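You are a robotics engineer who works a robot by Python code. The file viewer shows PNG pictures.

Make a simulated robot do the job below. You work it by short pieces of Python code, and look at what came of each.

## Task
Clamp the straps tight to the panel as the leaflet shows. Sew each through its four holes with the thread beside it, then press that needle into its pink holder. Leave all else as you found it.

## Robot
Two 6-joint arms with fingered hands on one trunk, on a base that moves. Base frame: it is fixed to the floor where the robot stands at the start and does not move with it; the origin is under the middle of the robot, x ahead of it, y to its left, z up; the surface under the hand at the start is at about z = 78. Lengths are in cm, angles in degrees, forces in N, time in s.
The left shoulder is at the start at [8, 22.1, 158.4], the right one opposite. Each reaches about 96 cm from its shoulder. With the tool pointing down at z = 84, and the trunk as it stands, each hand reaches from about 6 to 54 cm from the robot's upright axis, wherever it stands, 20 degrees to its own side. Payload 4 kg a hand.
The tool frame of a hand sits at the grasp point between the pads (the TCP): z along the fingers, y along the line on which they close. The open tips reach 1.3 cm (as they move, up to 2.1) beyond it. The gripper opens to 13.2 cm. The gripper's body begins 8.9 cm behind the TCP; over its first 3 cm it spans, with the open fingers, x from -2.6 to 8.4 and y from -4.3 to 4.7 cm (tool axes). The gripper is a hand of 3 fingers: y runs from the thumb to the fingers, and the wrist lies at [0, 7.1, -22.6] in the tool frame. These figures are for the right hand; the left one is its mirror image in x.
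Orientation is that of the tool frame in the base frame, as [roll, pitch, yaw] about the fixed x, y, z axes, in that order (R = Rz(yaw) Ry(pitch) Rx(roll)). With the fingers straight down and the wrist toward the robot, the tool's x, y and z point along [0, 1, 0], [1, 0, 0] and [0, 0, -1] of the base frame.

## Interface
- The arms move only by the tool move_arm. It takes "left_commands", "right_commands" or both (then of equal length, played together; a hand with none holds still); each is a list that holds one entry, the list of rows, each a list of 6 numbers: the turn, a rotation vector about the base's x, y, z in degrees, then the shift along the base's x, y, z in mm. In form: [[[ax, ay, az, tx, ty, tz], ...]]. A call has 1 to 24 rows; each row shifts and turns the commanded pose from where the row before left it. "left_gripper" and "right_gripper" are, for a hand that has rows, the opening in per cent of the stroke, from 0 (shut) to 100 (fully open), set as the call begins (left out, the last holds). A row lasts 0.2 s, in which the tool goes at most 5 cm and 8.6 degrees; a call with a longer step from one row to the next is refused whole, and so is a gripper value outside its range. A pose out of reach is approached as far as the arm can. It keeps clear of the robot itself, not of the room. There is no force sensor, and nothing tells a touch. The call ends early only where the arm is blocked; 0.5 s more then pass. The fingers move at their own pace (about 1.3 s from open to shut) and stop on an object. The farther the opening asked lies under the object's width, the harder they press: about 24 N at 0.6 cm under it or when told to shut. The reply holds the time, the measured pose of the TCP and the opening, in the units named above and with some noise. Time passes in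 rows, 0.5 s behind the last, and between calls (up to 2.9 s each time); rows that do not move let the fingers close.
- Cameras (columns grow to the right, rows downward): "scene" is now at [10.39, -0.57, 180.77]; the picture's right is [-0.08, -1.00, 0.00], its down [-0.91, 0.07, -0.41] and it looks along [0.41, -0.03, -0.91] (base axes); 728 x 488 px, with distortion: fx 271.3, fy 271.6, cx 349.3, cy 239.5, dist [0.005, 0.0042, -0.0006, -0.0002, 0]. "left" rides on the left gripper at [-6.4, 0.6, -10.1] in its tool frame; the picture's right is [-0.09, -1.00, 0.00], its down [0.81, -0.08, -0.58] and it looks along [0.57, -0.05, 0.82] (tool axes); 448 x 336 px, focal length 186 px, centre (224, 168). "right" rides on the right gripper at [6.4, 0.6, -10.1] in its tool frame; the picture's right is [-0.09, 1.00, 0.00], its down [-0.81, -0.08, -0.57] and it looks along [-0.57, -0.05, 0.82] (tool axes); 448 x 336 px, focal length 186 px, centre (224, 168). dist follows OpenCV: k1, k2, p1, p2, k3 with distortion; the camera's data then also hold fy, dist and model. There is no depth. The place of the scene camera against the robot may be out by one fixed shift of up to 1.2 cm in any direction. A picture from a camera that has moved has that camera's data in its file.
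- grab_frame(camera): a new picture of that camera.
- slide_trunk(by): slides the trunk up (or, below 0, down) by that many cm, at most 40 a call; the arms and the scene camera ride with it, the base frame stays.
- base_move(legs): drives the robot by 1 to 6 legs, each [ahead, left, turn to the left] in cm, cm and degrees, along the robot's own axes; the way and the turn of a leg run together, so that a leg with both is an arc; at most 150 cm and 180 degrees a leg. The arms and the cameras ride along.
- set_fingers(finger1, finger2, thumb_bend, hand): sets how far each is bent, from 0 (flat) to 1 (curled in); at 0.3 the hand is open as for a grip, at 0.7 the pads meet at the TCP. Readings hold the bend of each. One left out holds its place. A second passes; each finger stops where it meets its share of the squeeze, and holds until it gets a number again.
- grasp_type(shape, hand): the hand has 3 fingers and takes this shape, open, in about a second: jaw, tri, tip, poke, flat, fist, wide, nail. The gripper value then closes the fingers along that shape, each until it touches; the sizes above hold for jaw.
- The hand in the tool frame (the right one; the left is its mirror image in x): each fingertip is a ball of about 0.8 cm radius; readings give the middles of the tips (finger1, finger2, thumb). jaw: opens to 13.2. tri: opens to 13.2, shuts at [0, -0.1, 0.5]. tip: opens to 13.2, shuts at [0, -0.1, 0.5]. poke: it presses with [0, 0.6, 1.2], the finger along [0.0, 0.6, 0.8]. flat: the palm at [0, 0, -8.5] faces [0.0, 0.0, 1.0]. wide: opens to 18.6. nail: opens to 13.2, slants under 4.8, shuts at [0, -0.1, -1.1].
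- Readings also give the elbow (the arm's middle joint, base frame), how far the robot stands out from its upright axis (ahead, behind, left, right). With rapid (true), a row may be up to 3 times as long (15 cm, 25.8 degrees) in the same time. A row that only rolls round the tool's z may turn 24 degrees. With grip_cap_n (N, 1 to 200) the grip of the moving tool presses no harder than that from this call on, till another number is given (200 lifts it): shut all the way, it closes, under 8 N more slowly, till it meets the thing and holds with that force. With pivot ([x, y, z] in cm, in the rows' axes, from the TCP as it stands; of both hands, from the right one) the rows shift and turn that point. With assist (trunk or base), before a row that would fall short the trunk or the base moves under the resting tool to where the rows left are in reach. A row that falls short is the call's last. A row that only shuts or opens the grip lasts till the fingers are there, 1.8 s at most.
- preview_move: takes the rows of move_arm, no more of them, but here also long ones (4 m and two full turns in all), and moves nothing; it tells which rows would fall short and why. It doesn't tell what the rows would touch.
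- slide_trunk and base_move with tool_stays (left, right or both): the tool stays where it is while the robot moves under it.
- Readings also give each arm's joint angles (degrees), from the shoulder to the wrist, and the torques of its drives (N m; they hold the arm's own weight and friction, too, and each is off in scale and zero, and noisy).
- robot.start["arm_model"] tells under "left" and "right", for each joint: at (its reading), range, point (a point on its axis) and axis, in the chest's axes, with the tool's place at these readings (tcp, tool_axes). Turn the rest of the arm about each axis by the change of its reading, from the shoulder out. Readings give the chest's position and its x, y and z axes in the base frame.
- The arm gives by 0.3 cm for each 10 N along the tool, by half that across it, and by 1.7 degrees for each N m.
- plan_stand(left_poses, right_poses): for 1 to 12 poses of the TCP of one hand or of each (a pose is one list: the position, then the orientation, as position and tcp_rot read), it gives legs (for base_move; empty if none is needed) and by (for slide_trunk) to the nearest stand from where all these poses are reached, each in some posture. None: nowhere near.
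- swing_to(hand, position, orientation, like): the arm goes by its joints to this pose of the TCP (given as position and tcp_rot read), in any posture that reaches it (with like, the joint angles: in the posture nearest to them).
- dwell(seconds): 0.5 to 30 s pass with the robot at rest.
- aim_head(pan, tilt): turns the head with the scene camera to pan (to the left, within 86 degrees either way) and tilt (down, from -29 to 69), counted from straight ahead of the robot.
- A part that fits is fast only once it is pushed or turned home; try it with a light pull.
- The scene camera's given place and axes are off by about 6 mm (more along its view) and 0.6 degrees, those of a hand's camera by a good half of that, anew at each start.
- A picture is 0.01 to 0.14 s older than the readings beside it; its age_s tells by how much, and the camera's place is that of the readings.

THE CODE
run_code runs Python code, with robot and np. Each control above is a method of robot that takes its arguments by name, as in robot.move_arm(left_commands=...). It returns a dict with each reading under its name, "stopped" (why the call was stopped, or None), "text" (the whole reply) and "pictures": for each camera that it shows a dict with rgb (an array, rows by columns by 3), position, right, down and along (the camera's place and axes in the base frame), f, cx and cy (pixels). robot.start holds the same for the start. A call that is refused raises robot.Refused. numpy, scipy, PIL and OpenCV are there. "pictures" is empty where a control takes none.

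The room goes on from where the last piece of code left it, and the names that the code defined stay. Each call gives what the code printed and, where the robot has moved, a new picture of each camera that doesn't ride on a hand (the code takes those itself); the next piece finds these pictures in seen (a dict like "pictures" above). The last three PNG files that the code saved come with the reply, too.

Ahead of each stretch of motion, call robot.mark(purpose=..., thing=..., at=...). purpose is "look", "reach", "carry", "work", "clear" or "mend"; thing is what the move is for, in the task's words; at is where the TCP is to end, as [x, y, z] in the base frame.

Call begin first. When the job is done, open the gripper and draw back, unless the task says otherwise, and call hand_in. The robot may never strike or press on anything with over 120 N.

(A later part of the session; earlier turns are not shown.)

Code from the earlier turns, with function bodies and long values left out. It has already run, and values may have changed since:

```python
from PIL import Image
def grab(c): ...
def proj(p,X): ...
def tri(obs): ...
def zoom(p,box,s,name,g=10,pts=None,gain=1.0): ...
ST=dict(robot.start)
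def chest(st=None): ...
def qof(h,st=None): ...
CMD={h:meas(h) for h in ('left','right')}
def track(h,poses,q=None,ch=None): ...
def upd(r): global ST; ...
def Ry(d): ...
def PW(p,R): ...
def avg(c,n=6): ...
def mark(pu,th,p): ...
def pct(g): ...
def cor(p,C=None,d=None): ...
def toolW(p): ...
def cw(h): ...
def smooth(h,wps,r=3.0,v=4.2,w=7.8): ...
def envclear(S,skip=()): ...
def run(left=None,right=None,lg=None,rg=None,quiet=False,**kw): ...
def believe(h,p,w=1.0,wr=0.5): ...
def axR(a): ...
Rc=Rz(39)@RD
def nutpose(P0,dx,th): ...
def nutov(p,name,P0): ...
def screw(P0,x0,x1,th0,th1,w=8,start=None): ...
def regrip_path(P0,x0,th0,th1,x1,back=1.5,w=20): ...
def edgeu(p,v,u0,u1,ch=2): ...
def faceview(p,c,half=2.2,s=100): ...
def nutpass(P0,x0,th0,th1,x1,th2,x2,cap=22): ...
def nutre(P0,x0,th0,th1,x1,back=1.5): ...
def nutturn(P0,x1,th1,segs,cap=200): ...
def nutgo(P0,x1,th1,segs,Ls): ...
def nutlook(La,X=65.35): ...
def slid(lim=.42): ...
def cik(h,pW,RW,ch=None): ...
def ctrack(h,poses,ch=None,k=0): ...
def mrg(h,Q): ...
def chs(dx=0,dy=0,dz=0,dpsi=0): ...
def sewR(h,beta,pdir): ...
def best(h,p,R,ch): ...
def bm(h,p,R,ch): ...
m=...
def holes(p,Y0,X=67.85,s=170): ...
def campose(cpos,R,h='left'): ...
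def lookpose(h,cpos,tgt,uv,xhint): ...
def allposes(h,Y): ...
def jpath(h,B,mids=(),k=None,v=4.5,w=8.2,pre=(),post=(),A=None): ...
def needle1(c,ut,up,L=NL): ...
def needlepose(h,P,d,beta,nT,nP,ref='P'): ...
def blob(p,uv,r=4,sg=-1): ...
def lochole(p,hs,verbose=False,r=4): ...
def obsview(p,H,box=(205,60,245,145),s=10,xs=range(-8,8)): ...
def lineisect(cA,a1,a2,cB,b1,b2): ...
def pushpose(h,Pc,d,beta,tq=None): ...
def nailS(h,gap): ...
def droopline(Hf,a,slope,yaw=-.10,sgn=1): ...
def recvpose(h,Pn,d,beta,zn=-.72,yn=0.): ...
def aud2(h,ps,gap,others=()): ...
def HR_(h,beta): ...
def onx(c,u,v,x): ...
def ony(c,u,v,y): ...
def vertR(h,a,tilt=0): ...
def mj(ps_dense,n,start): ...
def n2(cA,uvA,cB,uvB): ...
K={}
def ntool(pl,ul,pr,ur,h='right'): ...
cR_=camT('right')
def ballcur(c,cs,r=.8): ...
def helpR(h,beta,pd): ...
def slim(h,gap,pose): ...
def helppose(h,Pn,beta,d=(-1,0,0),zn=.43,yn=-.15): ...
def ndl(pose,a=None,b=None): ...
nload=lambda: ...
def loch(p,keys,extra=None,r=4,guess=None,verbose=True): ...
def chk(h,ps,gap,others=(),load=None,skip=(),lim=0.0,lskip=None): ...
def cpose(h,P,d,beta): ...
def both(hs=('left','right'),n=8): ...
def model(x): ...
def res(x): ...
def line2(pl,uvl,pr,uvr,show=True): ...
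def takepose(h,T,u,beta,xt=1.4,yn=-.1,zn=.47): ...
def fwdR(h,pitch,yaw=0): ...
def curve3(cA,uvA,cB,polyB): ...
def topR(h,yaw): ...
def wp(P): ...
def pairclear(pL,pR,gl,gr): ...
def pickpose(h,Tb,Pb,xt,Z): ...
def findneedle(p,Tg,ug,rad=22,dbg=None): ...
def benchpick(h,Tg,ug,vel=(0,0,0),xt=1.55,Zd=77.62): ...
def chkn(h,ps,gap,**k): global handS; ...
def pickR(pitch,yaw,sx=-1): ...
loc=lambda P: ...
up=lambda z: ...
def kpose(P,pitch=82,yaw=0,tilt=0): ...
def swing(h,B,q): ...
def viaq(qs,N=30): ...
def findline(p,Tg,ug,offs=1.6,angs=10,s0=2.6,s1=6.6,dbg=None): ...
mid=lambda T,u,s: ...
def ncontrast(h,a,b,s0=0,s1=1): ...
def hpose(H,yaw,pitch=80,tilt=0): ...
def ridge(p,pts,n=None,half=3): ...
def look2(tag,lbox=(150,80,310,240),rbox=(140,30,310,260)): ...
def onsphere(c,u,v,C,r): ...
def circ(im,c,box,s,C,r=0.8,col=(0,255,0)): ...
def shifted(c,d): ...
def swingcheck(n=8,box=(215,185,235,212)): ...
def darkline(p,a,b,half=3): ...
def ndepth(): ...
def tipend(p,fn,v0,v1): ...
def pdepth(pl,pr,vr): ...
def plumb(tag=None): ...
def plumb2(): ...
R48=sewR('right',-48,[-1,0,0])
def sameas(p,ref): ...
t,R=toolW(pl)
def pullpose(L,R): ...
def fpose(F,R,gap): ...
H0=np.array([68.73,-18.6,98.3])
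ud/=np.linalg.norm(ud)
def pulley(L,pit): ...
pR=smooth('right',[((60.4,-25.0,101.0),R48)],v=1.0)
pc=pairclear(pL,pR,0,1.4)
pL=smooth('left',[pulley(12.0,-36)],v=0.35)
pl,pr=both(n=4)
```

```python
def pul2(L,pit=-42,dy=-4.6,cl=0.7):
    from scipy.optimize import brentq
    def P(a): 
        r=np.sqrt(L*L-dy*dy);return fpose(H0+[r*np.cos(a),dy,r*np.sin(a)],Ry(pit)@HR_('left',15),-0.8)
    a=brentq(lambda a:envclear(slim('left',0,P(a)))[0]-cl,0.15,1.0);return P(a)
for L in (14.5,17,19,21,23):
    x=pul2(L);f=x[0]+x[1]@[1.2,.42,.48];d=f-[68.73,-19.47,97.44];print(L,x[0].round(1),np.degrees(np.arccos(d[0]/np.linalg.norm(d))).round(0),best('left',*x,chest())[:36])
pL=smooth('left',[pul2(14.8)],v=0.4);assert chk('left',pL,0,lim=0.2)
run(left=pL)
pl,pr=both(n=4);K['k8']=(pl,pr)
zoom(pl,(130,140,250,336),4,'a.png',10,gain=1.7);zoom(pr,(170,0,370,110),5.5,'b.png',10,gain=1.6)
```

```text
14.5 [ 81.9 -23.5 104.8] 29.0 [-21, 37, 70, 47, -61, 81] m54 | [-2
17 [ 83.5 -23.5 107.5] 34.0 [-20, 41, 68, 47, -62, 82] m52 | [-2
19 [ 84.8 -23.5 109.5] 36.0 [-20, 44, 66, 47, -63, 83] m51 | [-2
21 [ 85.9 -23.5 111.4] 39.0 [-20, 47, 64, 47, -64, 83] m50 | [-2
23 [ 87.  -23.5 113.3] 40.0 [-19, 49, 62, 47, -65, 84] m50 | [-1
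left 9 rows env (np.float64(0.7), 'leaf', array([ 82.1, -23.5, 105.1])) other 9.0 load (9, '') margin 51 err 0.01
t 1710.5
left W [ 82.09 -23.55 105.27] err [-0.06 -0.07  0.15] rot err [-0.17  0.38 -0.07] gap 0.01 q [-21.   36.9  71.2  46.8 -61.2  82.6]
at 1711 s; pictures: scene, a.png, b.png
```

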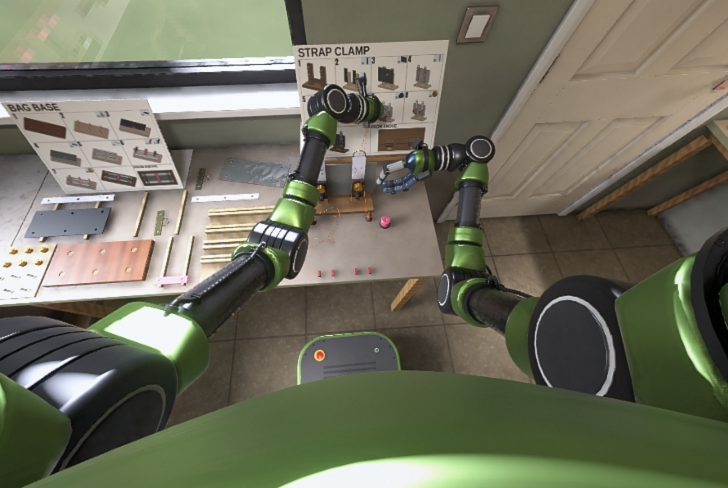

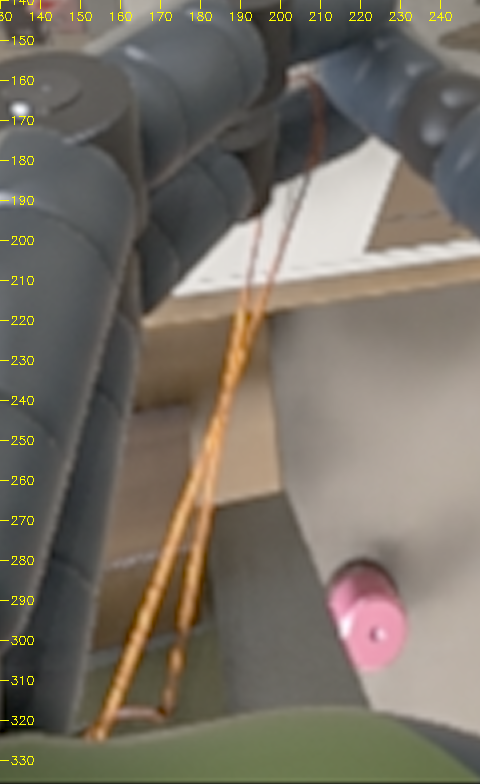

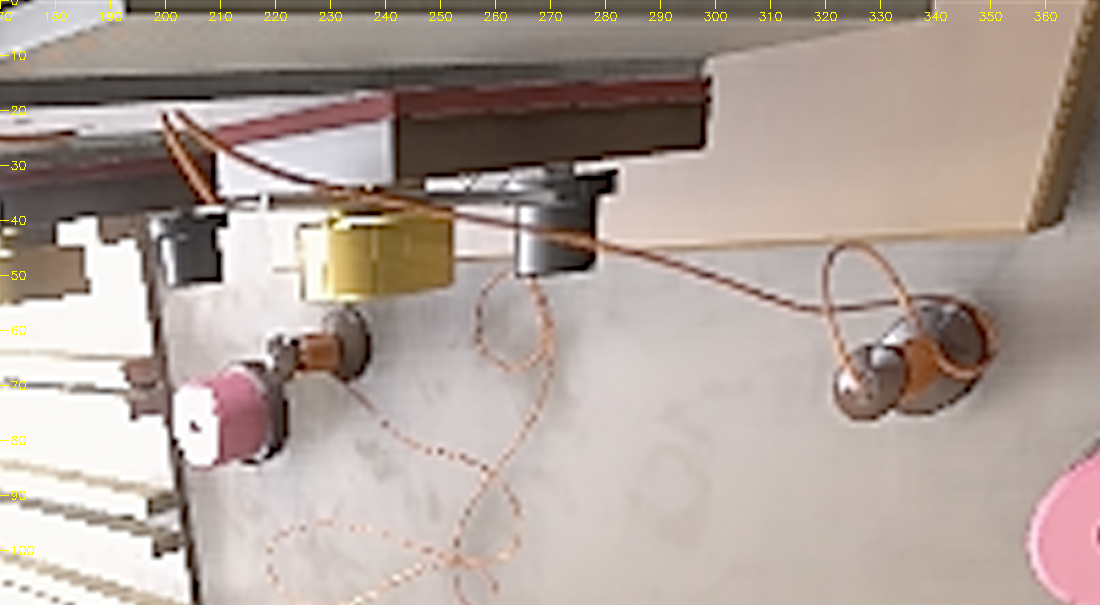

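```python
RF=fwdR('right',80);g=2.4
def tpose(T,R,gap): return np.array(T,float)-R@[0,-(gap/2+.82),.4],R
G=tpose((66.7,-18.3,95.3),RF,g);G0=tpose((64.0,-18.2,96.0),RF,g)
print(G[0],envclear(slim('right',g,G)),best('right',*G,chest()),qof('right').round(0))
pR=jpath('right',G0,mids=[(.5,(60.8,-23,99))])
print(chk('right',pR,g,lim=0.2),min(pairclear([CMD['left']],pR,0,g)),[np.round(q).astype(int).tolist() for q in track('right',pR)[0][::3]])
```

```text
[ 66.31 -20.32  95.37] (np.float64(0.08896528410486959), 'stackR') [-12, -10, 99, 75, -28, 20] m47 | [-12, -10, 99, -105, 28, -160] m11 [  15.   16.   89.   92. -104.  105.]
right 13 rows env (np.float64(1.59), 'nutR', array([ 63.6, -20.2,  96.1])) other 9.0 load (9, '') margin 13 err 0.00
True 10.4 [[15, 14, 90, 91, -102, 102], [14, 1, 105, 86, -87, 84], [7, -9, 112, 79, -69, 63], [-4, -14, 111, 73, -46, 42], [-14, -14, 104, 72, -27, 23]]
at 1711 s; pictures: none, as the robot has not moved
```

```python
mark('mend','right needle: nudge it out from behind the nut',G[0])
run(right=pR,rg=pct(g))
pr=avg('right',6);K['k9']=pr
zoom(pr,(160,70,290,200),7.5,'b.png',10,gain=1.4)
```

```text
t 1713.9
right W [ 63.69 -20.19  95.99] err [ 0.09  0.03 -0.08] rot err [-0.07  0.04 -0.1 ] gap 2.32 q [-14.2 -14.2 104.5  72.2 -26.4  22.4]
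at 1714 s; pictures: scene, b.png
```

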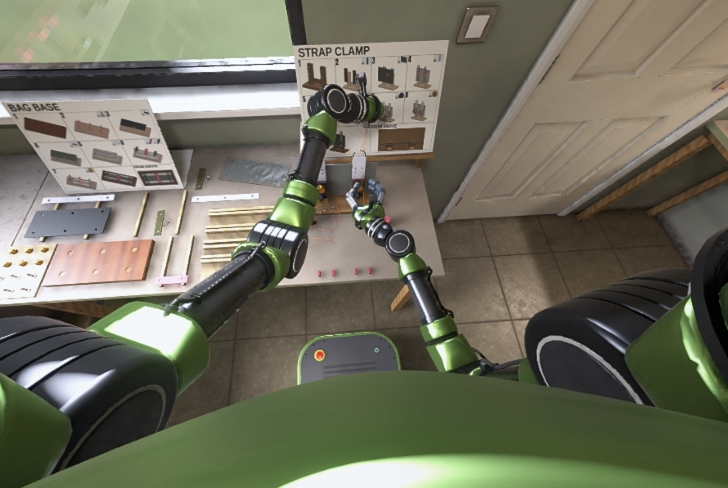

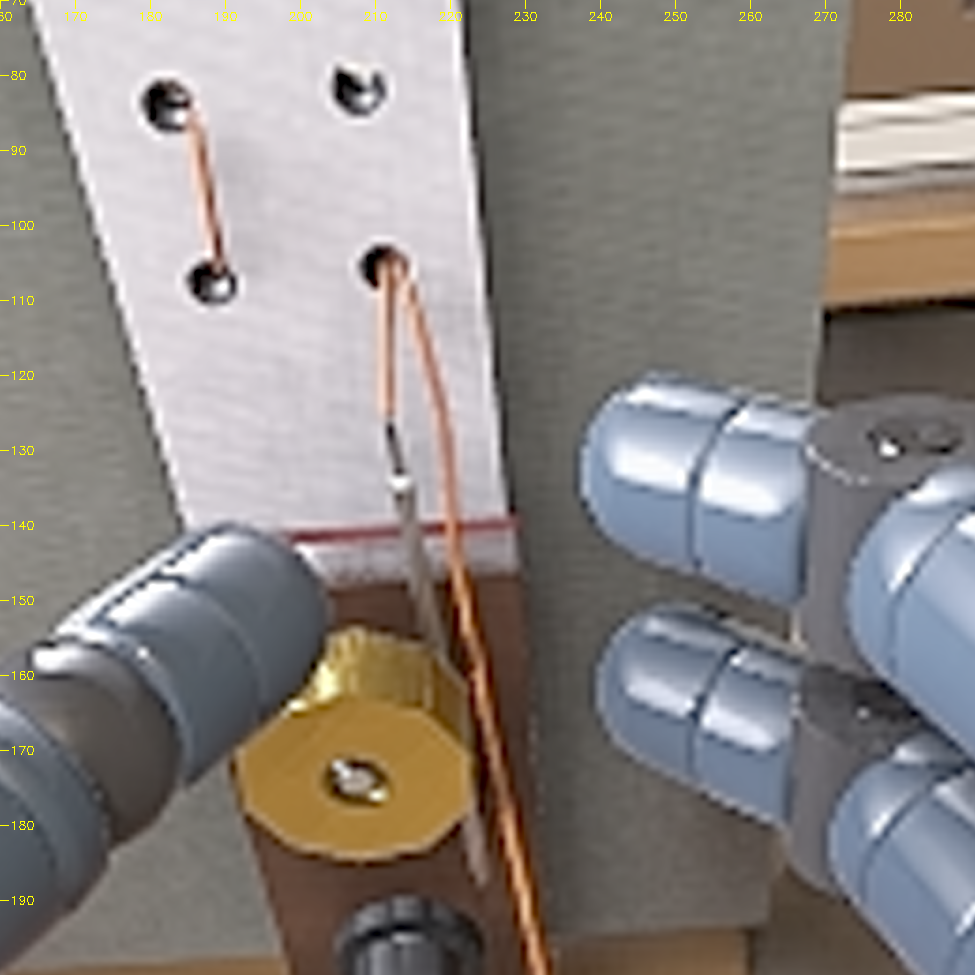

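```python
o=loch(pr,['sRa','sRb','sRc','sRd'],guess=[(182.3,84),(207.7,82),(188,107.7),(211,105.7)],r=4)
cr=cor(pr);print(toolW(pr)[0],[onx(cr,*uv,66.65).round(2) for uv in ((211.7,126),(213.3,134.5),(216,148),(224.5,188))],onx(cr,207.5,174,65.3).round(2))
believe('right',pr)
Yn=onx(cr,213.6,136,66.65)[1]
pR=smooth('right',[tpose((66.45,Yn+1.2,95.2),RF,g),tpose((66.65,Yn+0.95,95.15),RF,g),tpose((66.65,Yn+0.05,95.15),RF,g)],r=0.3,v=0.7)
assert chk('right',pR,g,lim=-0.15)
run(right=pR,quiet=True)
p0=avg('right',3)
mark('mend','right thread: draw the needle back through hole d',pul2(16.2)[0])
run(left=smooth('left',[pul2(16.2)],v=0.3),quiet=True)
pl,pr=both(n=4);K['l1']=(p0,pl,pr)
Image.fromarray(np.hstack([zoom(p,(180,80,260,215),7,None,10,gain=1.4) for p in (p0,pr)])).save('b.png')
```

```text
locate [-0.02  0.1  -0.01 -0.07  0.01  0.06] res px [ 0.2  0.4 -0.4 -0.7  0.   0.4 -0.1 -0.1]
[ 63.68 -20.09  96.01] [array([ 66.65, -19.38,  96.34]), array([ 66.65, -19.4 ,  95.55]), array([ 66.65, -19.44,  94.15]), array([ 66.65, -19.68,  88.63])] [ 65.3  -18.51  92.43]
right 7 rows env (np.float64(-0.05), 'stackR', array([ 66.3, -21.4,  95.2])) other 9.0 load (9, '') margin 44 err 0.01
at 1721 s; pictures: scene, b.png
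```

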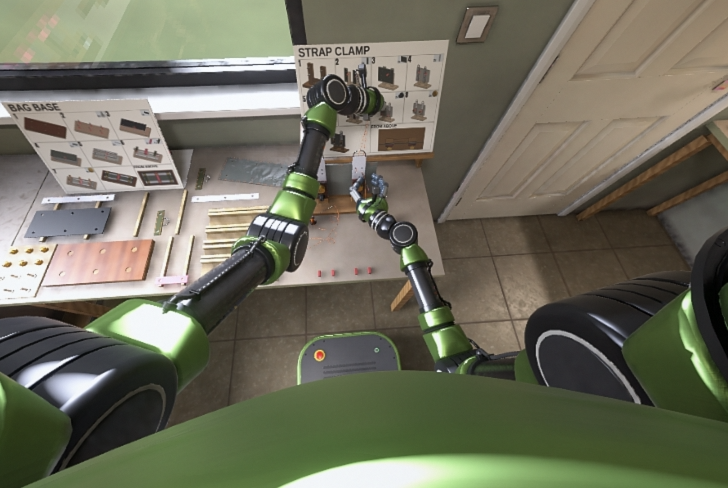

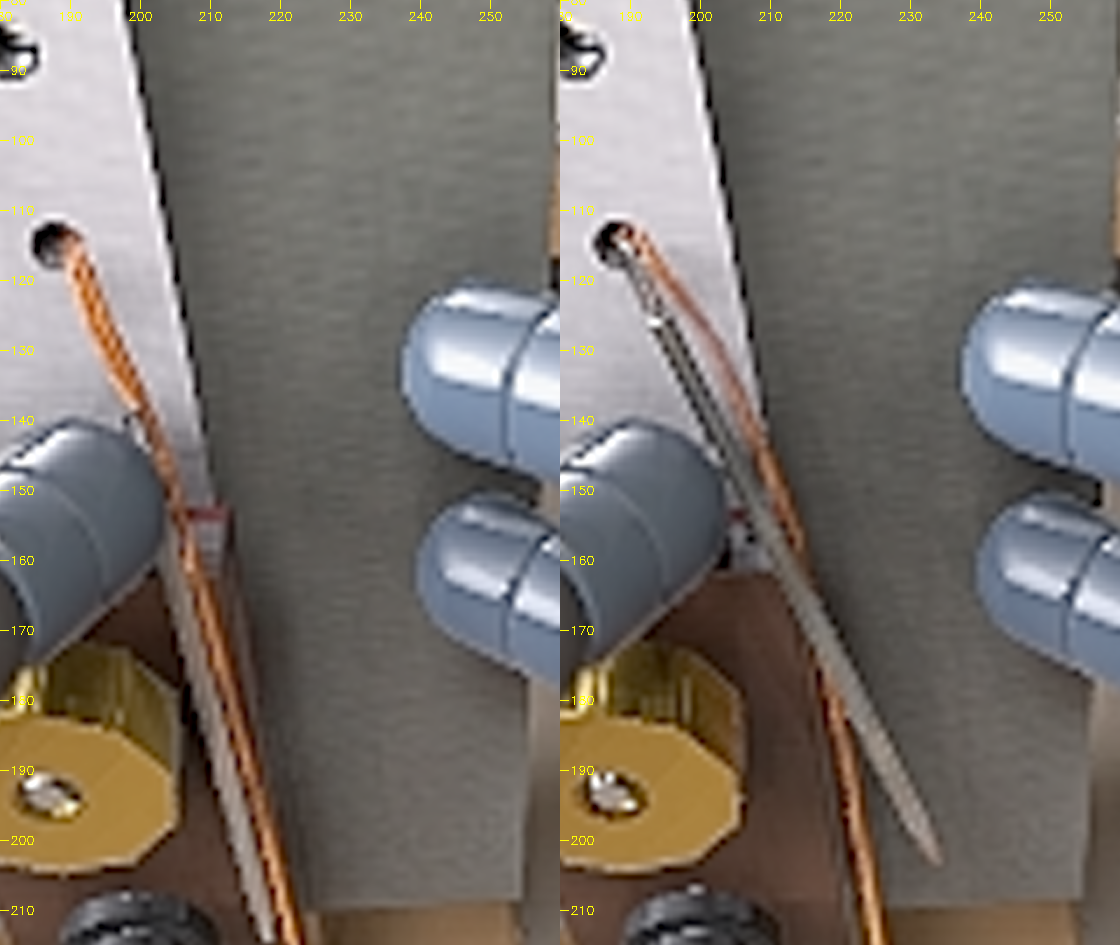

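```python
p,R=cw('right')
pR=smooth('right',[(p+[-0.5,0.7,0.05],R),(p+[-3.5,1.0,0.3],R)],r=0.5,v=0.8)
pL=smooth('left',[pul2(17.2)],v=0.25)
assert chk('right',pR,g,lim=-0.15) and chk('left',pL,0,lim=0.2)
run(left=pL,right=pR,quiet=True)
pl,pr=both(n=4);K['l2']=(pl,pr)
zoom(pr,(170,65,290,215),6.5,'b.png',10,gain=1.4);zoom(pl,(130,140,250,336),4,'a.png',10,gain=1.7)
```

```text
right 6 rows env (np.float64(-0.02), 'stackR', array([ 66.1, -21.2,  95.2])) other 9.0 load (9, '') margin 43 err 0.01
left 6 rows env (np.float64(0.7), 'leaf', array([ 83.7, -23.5, 107.7])) other 9.0 load (9, '') margin 53 err 0.01
at 1726 s; pictures: scene, b.png, a.png
```

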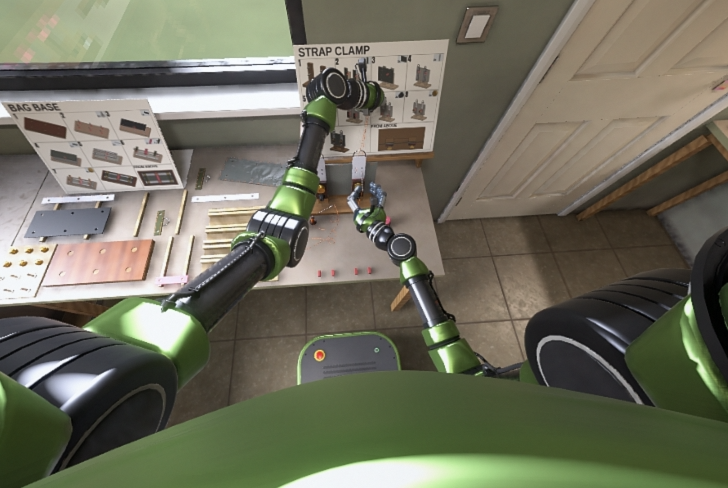

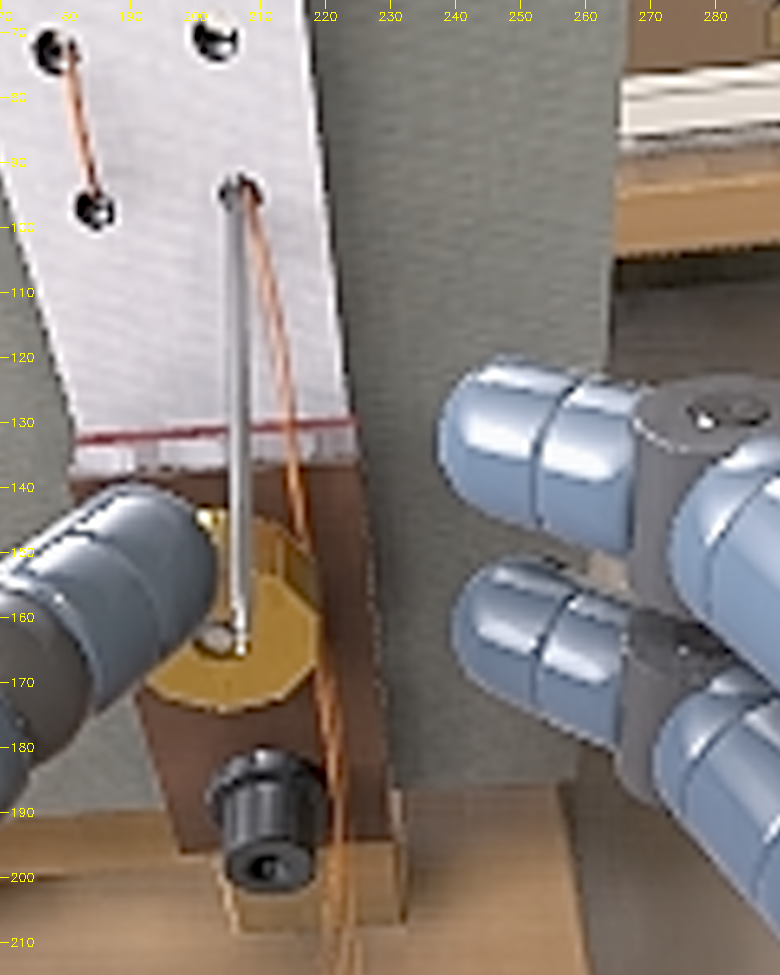

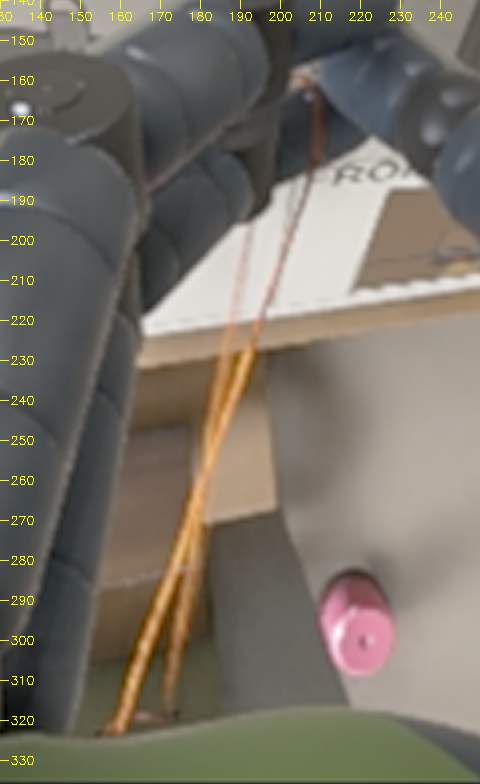

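```python
ims=[]
for L in (18.6,20.0):
    run(left=smooth('left',[pul2(L)],v=0.3),quiet=True)
    pl,pr=both(n=3);ims.append(zoom(pr,(180,65,240,215),6,None,10,gain=1.4))
K['l3']=(pl,pr)
Image.fromarray(np.hstack(ims)).save('b.png');zoom(pl,(130,140,250,336),4,'a.png',10,gain=1.7)
```

```text
at 1732 s; pictures: scene, b.png, a.png
```

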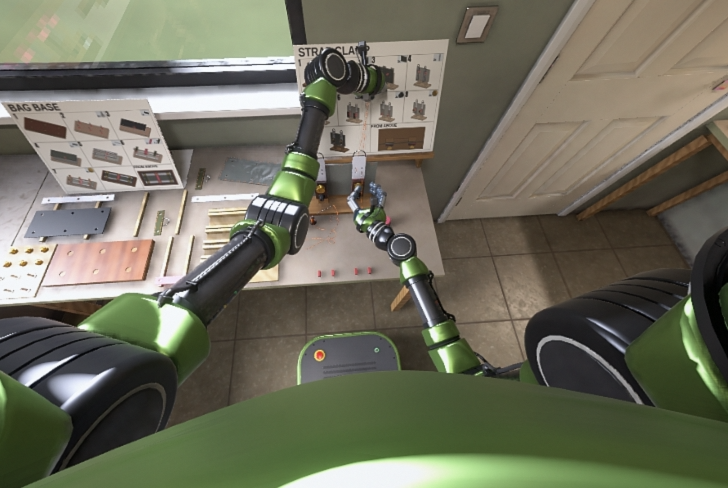

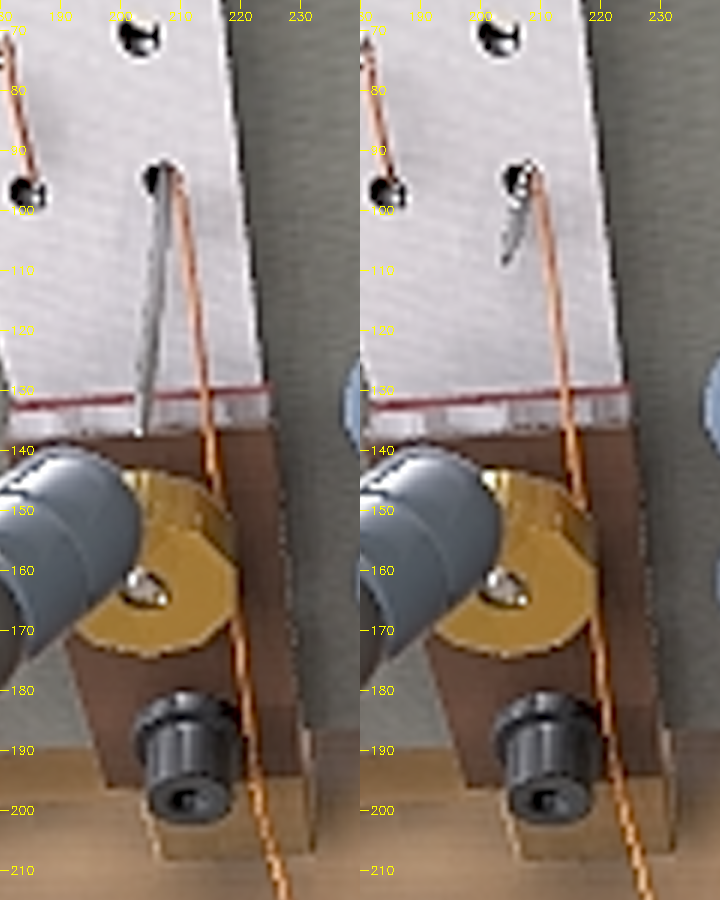

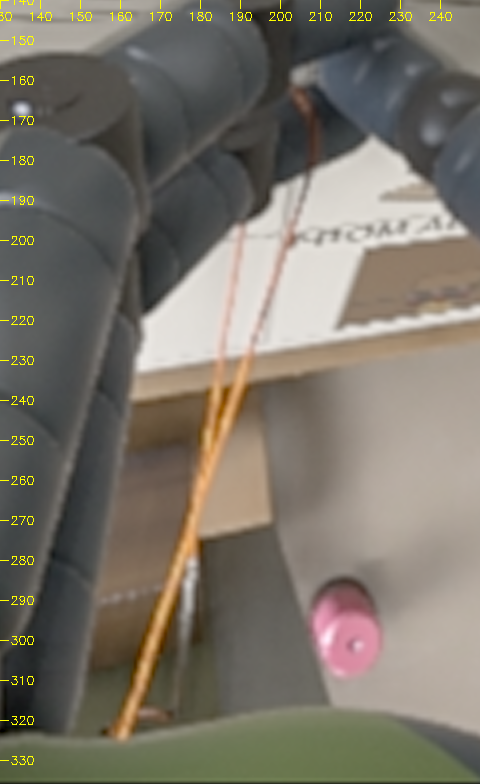

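```python
RV52=vertR('right',52)
LP=np.array([73.3,-35.0,120.5]);RL22=HR_('left',22)
pL=smooth('left',[pul2(21.6),((84.5,-26.5,116.5),Ry(-32)@HR_('left',17)),((78.5,-32.5,120),Ry(-12)@HR_('left',20)),(LP,RL22)],r=2.5,v=0.9)
SB=(np.array([72.6,-35,110.5])-5.5*RV52[:,2],RV52)
pR=[CMD['right']]*4+smooth('right',[((61,-25,99),fwdR('right',84,6)),((64,-35,107),vertR('right',60)),SB],r=3,v=1.8)
print([round(float(np.linalg.norm(wp(x)[0]-[68.7,-17.6,99.2])),1) for x in pL])
assert chk('left',pL,0,lim=0.2) and chk('right',pR,2.4,lim=0.3);pc=pairclear(pL,pR,0,2.4);print(min(pc));assert min(pc)>1.5
mark('mend','right needle: lift it out behind the panel',LP)
run(left=pL,right=pR)
pl,pr=look2('l4',lbox=(110,50,330,270),rbox=(130,30,330,310))
```

```text
[21.3, 22.1, 22.6, 23.1, 23.4, 23.8, 24.2, 24.6, 24.9, 25.1, 25.3, 25.5, 25.7, 25.9, 26.1, 26.4, 26.7, 26.9, 27.1, 27.3, 27.4, 27.5, 27.6, 27.7, 27.8, 27.9]
left 26 rows env (np.float64(0.7), 'leaf', array([ 85.5, -23.5, 110.7])) other 9.0 load (9, '') margin 33 err 0.01
right 20 rows env (np.float64(1.72), 'nutR', array([ 62.8, -20.4,  95.5])) other 9.0 load (9, '') margin 8 err 0.00
8.3
t 1739.4
left W [ 73.54 -35.24 120.6 ] err [ 0.24 -0.24  0.1 ] rot err [ 0.07 -0.29  0.32] gap 0.01 q [-27.1  61.8  56.   52.6 -82.2 126.6]
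right W [ 68.19 -38.64 110.55] err [-0.07 -0.25  0.05] rot err [ 0.23  0.08 -0.3 ] gap 2.32 q [  30.4   14.5   90.4   95.  -106.6   15.6]
at 1740 s; pictures: scene, a.png
```

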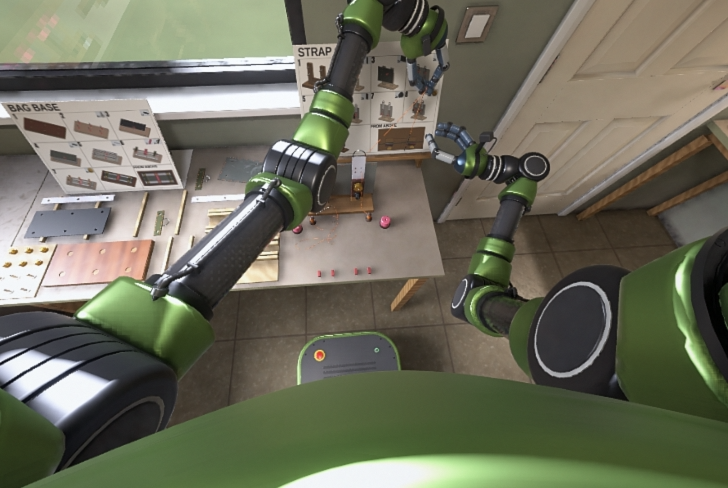

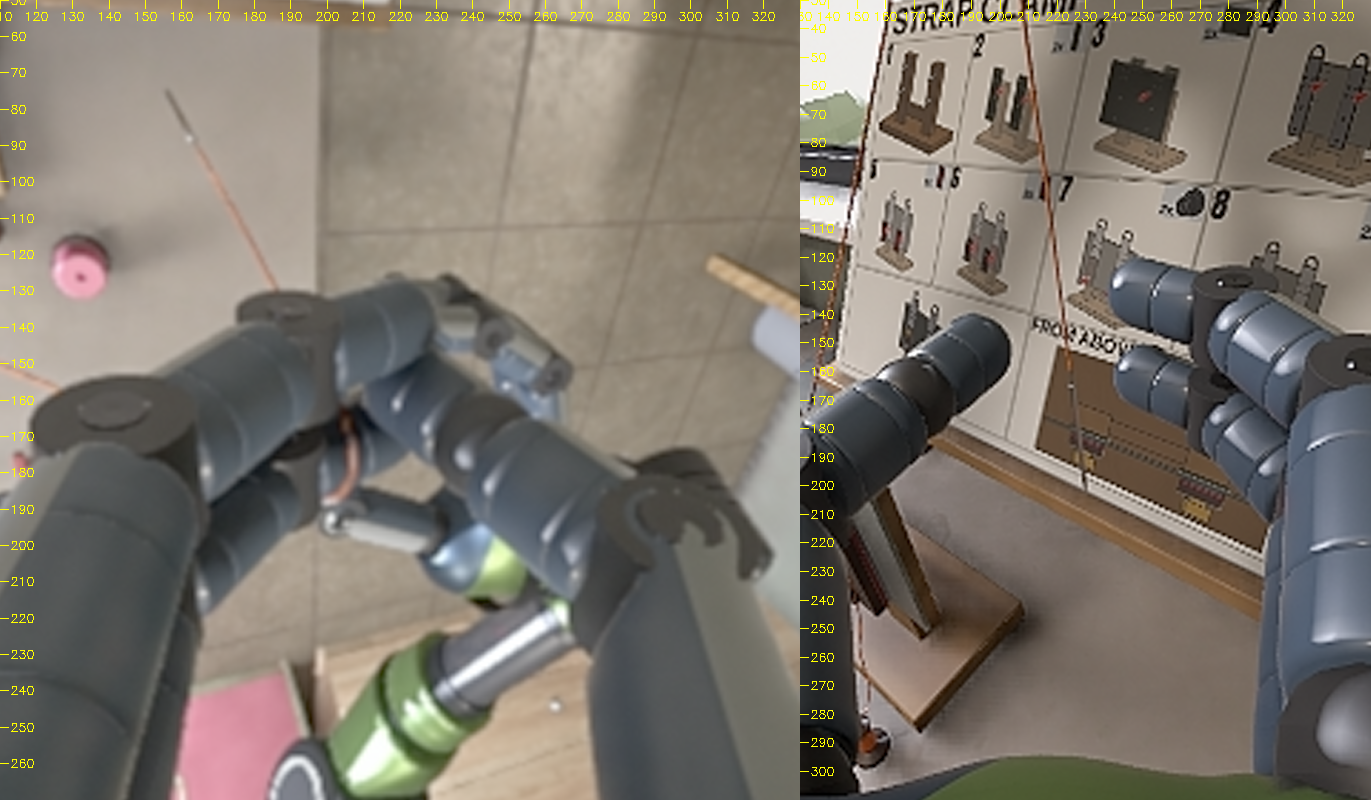

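```python
fs=[grab('right') for i in range(8)]
pl,pr=both(n=6);cl,cr=cor(pl),cor(pr)
Image.fromarray(np.hstack([zoom(f,(215,150,240,210),6,None,g=10,gain=1.5) for f in fs]+[zoom(pr,(215,150,240,210),6,None,g=10,gain=1.5)])).save('b.png')
zoom(pl,(145,65,175,100),14,'a.png',g=5,gain=1.2)
print(tri([(cl,162,88),(cr,225,165)]),tri([(cl,156,75),(cr,230,202)]))
h5=K['hang5'][1];Image.fromarray(np.hstack([zoom(q,(195,110,255,225),8,None,g=10,gain=1.6) for q in (h5,K['g31pre'],K['held_b'][1])])).save('c.png')
```

```text
(array([ 74.17, -33.66, 104.33]), [[-0.4, 0.3], [0.5, -0.0]]) (array([ 74.48, -33.59,  97.74]), [[-0.6, 0.5], [0.8, -0.0]])
at 1743 s; pictures: b.png, a.png, c.png
```

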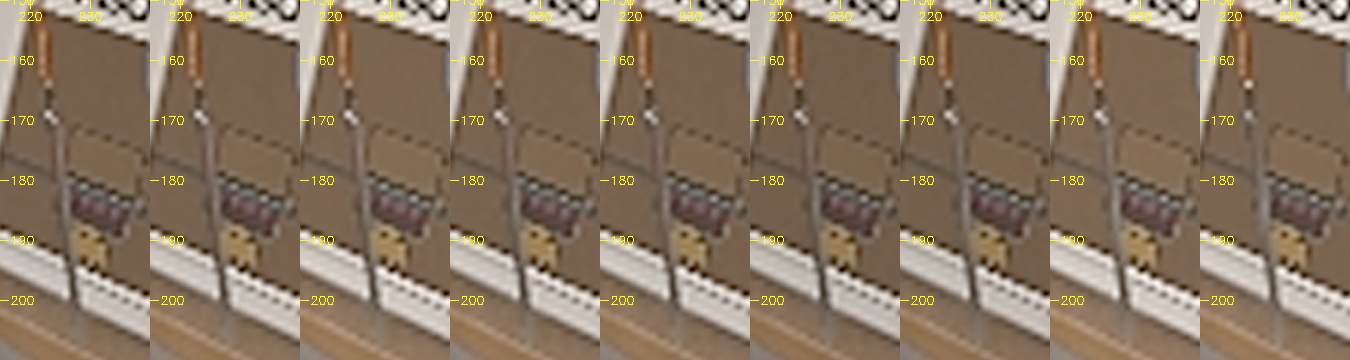

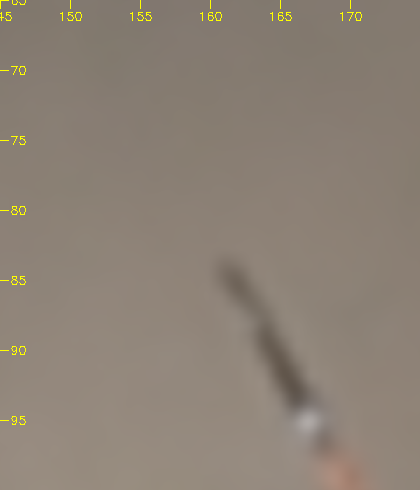

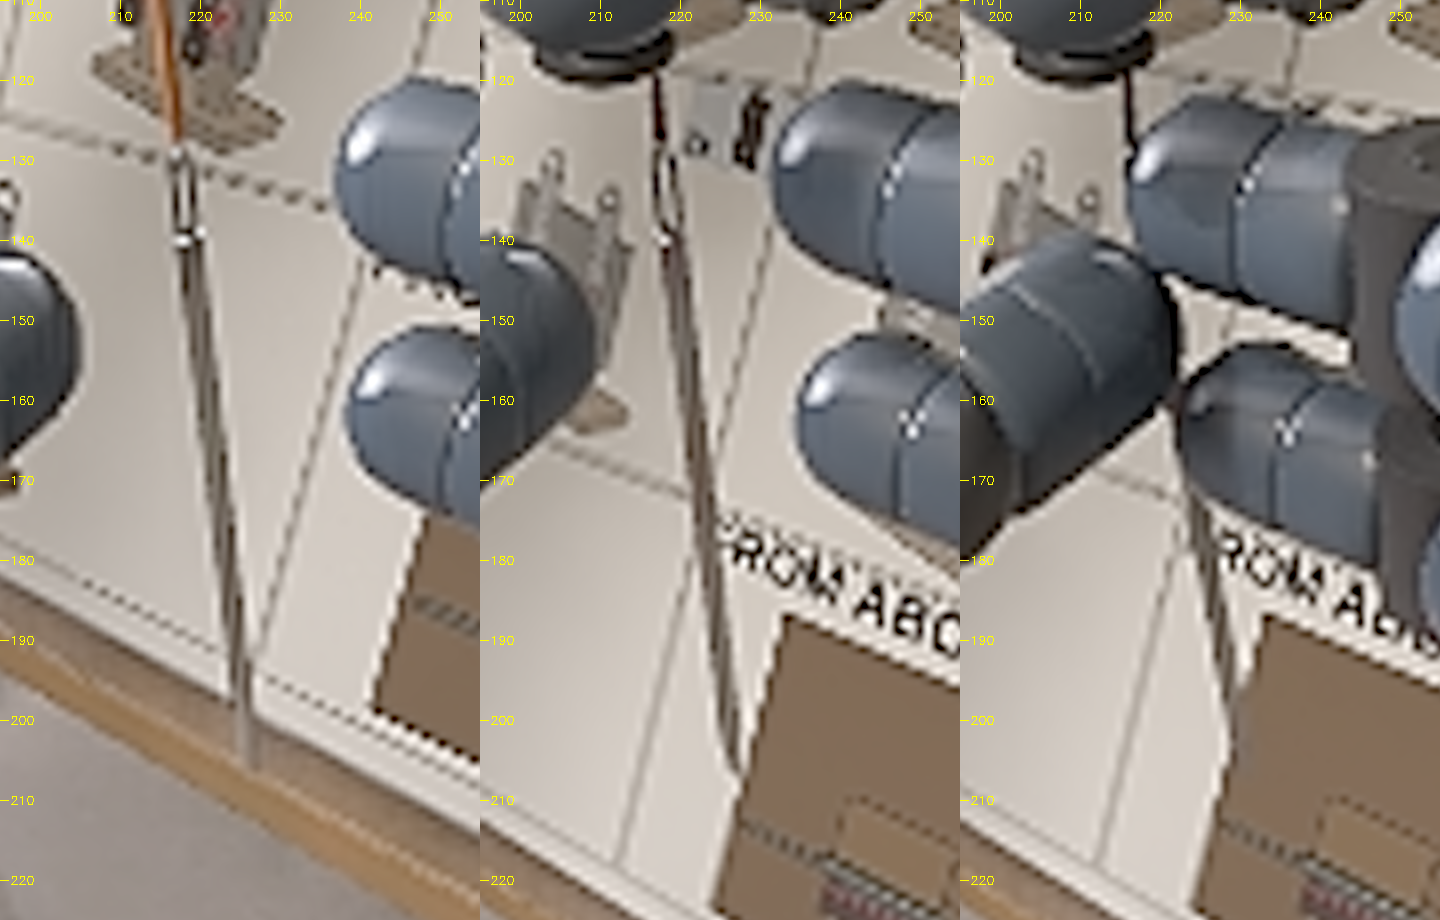

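```python
mark('mend','right needle: lift it out behind the panel',LP+[0,0,4.3])
pL=smooth('left',[(LP+[-0.6,-0.3,4.3],RL22)],v=0.5);assert chk('left',pL,0)
run(left=pL,quiet=True)
upd(robot.dwell(seconds=3))
ims=[]
for i in range(4):
    pl,pr=both(n=2);ims.append(np.vstack([zoom(pr,(200,95,245,185),5,None,g=10,gain=1.4),zoom(pl,(155,70,200,125),5,None,g=10,gain=1.2)]))
    if i<3: upd(robot.dwell(seconds=0.5))
Image.fromarray(np.hstack(ims)).save('a.png')
```

```text
left 10 rows env (9, '') other 9.0 load (9, '') margin 30 err 0.00
at 1750 s; pictures: scene, a.png
```

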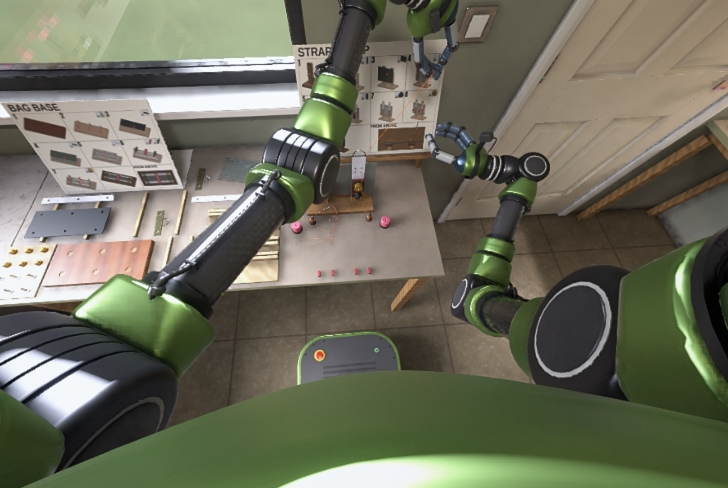

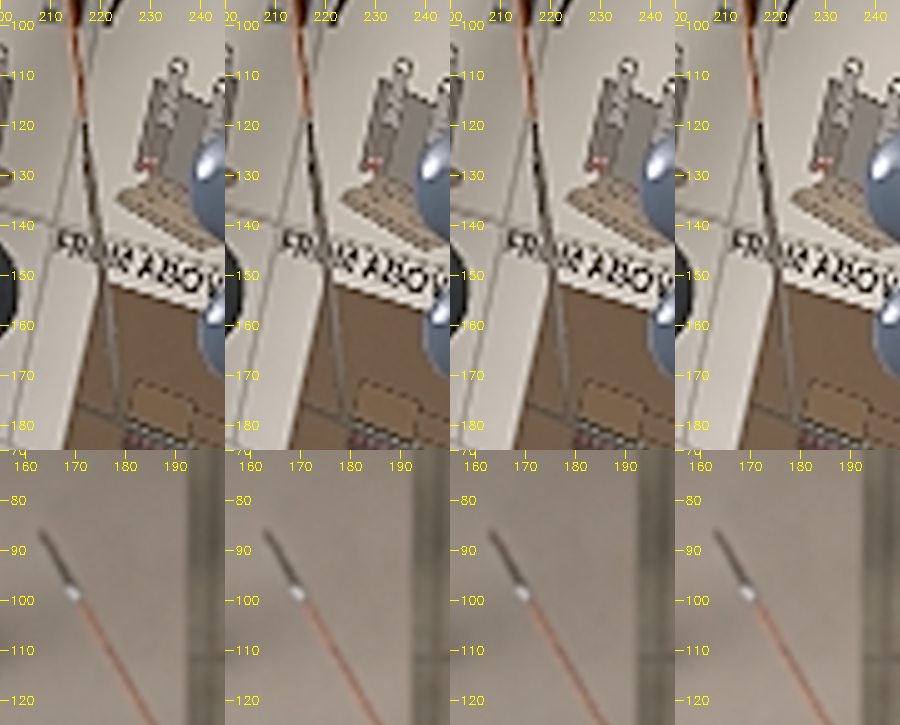

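```python
cl,cr=cor(pl),cor(pr)
E,e1=tri([(cl,169.5,98.6),(cr,217.5,126)]);Pt,e2=tri([(cl,162.8,86.3),(cr,224,178.5)]);print(E,e1,Pt,e2)
t,R=toolW(pr);m=(E+Pt)/2;tail=np.array([m[0],m[1],E[2]+0.83]);print(R.T@(tail-t),needle1(cR_,(217.5,126),(224,178.5),L=6.42))
p,Rc=cw('right');G=p+(tail-R@[1.65,-0.1,0.40]-t)
pR=smooth('right',[(G-1.5*Rc[:,2],Rc),(G,Rc)],r=1,v=1.3);assert chk('right',pR,1.8);print(min(pairclear([CMD['left']],pR,0,1.8)))
mark('reach','right needle (tail)',G)
run(right=pR+[pR[-1]],rg=pct(1.7),grip_cap_n=15,quiet=True)
def plumb3(h='right',ref=None):
    p=avg(h,14);ref=K['g31pre'] if ref is None else ref
    ims=[zoom(q,b,18,None,g=5,gain=gn) for b,gn in (((208,122,230,148),1.6),((216,192,238,218),1.4)) for q in (ref,p)]
    Image.fromarray(np.hstack(ims)).save('a.png');return p
pr=plumb3();pl=avg('left',8);zoom(pl,(145,70,205,125),14,'b.png',g=5,gain=1.3)
```

```text
[ 72.58 -34.63 110.1 ] [[-0.1, 0.1], [0.3, -0.0]] [ 72.6  -34.63 103.74] [[-0.2, 0.2], [0.3, -0.0]]
Traceback (most recent call last):
  File "code641", line 3, in <module>
    t,R=toolW(pr);m=(E+Pt)/2;tail=np.array([m[0],m[1],E[2]+0.83]);print(R.T@(tail-t),needle1(cR_,(217.5,126),(224,178.5),L=6.42))
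                                                                                     ~~~~~~~^^^^^^^^^^^^^^^^^^^^^^^^^^^^^^^^^^^^
  File "code286", line 8, in needle1
    z=brentq(f,-4,4);return onz(c,*ut,z),onz(c,*up,z)
ValueError: f(a) and f(b) must have different signs
at 1750 s; pictures: none, as the robot has not moved
```

```python
p,Rc=cw('right');G=p+(tail-R@[1.65,-0.1,0.40]-t)
pR=smooth('right',[(G-1.5*Rc[:,2],Rc),(G,Rc)],r=1,v=1.3);assert chk('right',pR,1.8);print(min(pairclear([CMD['left']],pR,0,1.8)))
mark('reach','right needle (tail)',G)
run(right=pR+[pR[-1]],rg=pct(1.7),grip_cap_n=15,quiet=True)
def plumb3(h='right',ref=None):
    p=avg(h,14);ref=K['g31pre'] if ref is None else ref
    ims=[zoom(q,b,15,None,g=5,gain=gn) for b,gn in (((208,120,230,150),1.6),((216,190,238,220),1.4)) for q in (ref,p)]
    Image.fromarray(np.hstack(ims)).save('a.png');return p
pr=plumb3();pl=avg('left',8);zoom(pl,(145,70,205,125),14,'b.png',g=5,gain=1.3)
```

```text
right 6 rows env (9, '') other 9.0 load (9, '') margin 9 err 0.00
10.3
at 1752 s; pictures: scene, a.png, b.png
```

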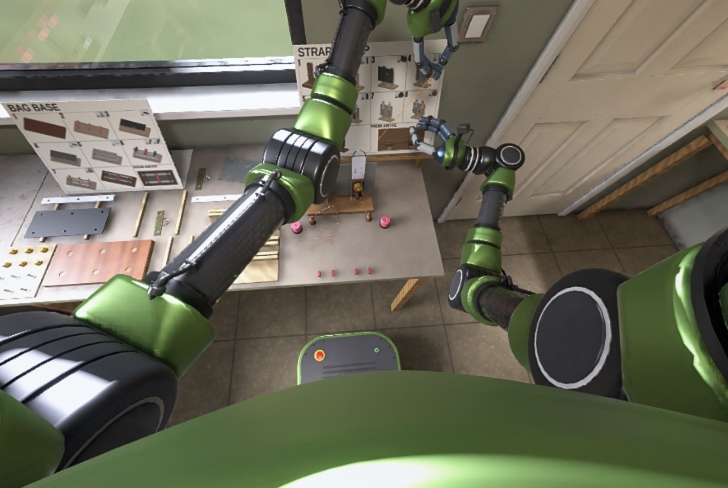

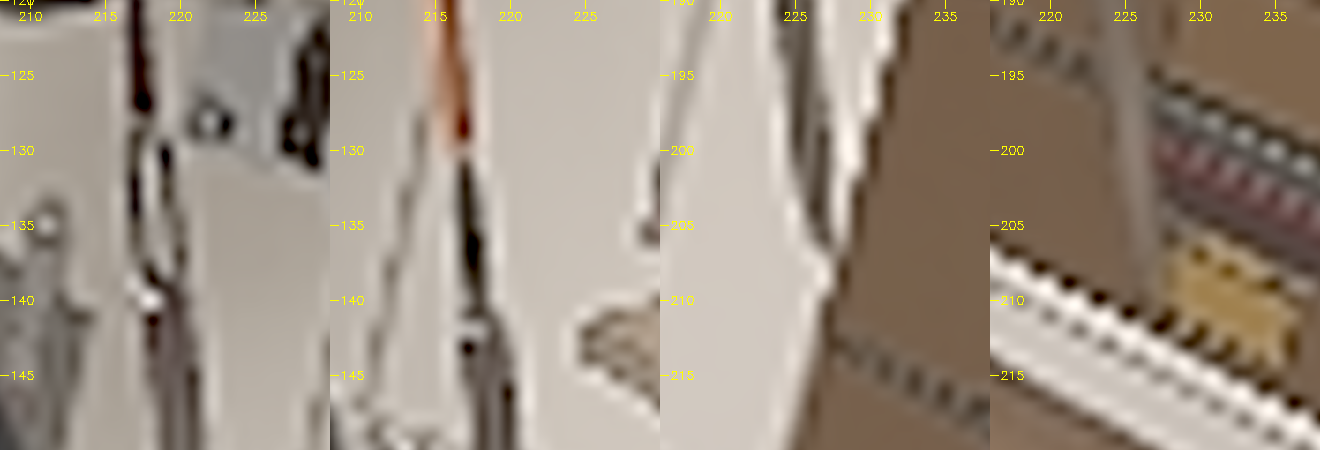

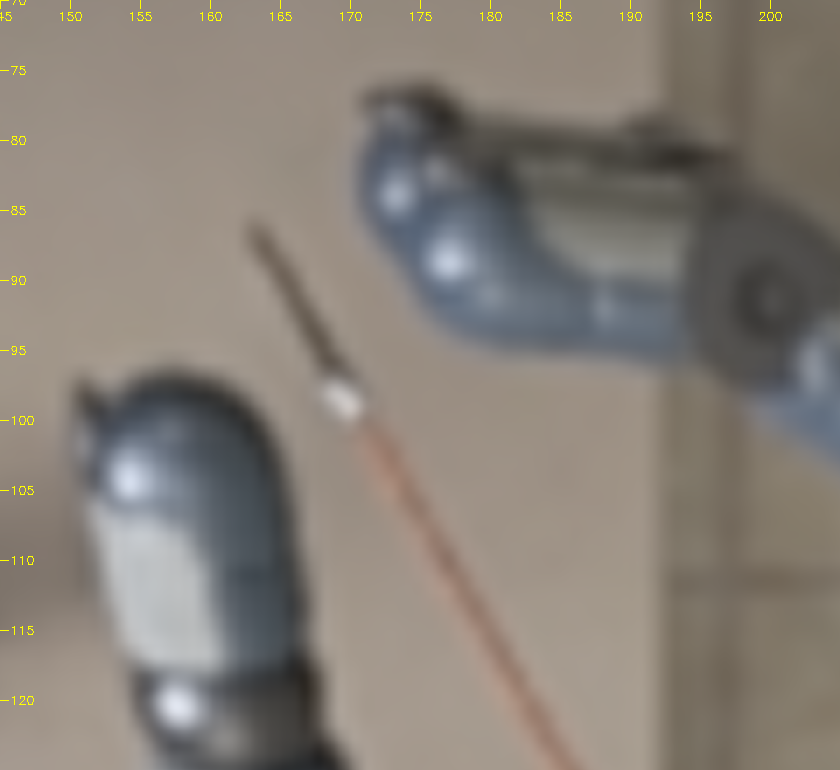

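```python
print(needle1(cR_,(218.2,141.7),(226.7,209.5),L=6.42),needle1(cR_,(218.9,139.7),(227.3,207.2),L=6.42))
cl,cr=cor(pl),cor(pr);t,R=toolW(pr);tips=t+np.array(ST['right_fingertips'])@R.T
E,e1=tri([(cl,169.2,98.2),(cr,218.2,141.7)]);print(R.T@(E-t),e1)
a=zoom(pl,(145,70,205,125),14,None,g=5,gain=1.3)
for C in tips: circ(a,cl,(145,70),14,C)
Image.fromarray(a).save('b.png');print(ST['right_fingertips'],proj(cl,tips))
```

```text
(array([ 0.87, -0.12,  0.11]), array([-5.55, -0.11,  0.11])) (array([ 0.9 , -0.08,  0.35]), array([-5.52, -0.06,  0.35]))
[ 0.77 -0.14  0.32] [[0.0, -0.0], [-0.0, 0.0]]
[[1.2, 1.55, 0.48], [-1.22, 1.57, 0.52], [-0.02, -1.65, 0.37]] [[179.62  89.16]
 [175.76  84.25]
 [158.76 103.72]]
at 1752 s; pictures: b.png
```

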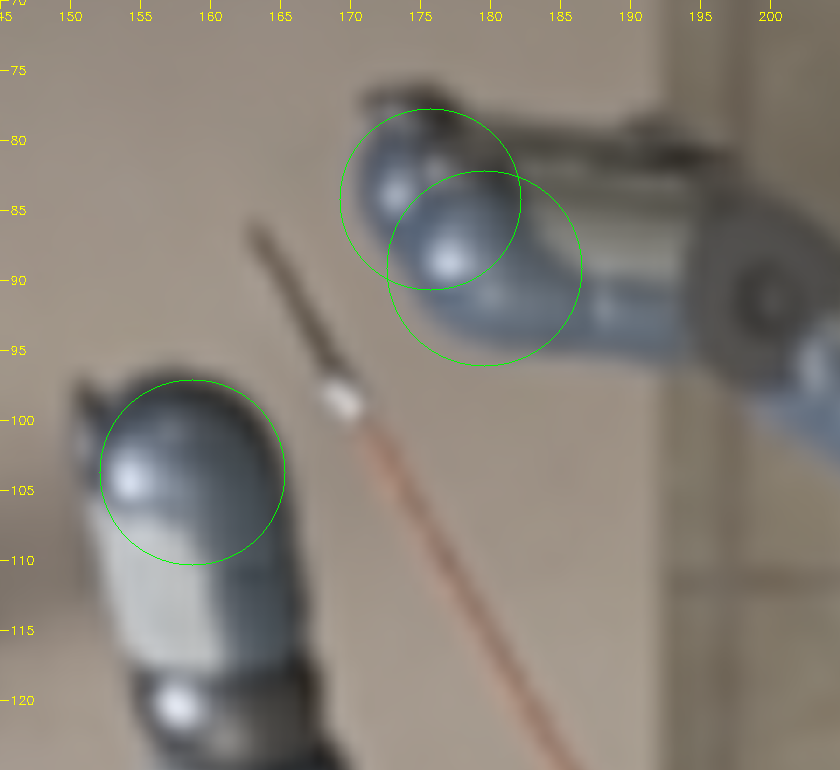

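```python
p,R=cw('right');run(right=[PW(p+R@np.array([-0.03,-0.03,-0.19]),R)]*3,quiet=True)
pr=plumb3();pl=avg('left',8);cl,cr=cor(pl),cor(pr);t,R=toolW(pr);tips=t+np.array(ST['right_fingertips'])@R.T
a=zoom(pl,(145,70,205,125),14,None,g=5,gain=1.3)
for C in tips: circ(a,cl,(145,70),14,C)
Image.fromarray(a).save('b.png');print(R.T@(E-t))
```

```text
[ 0.71 -0.1   0.5 ]
at 1757 s; pictures: scene, a.png, b.png
```

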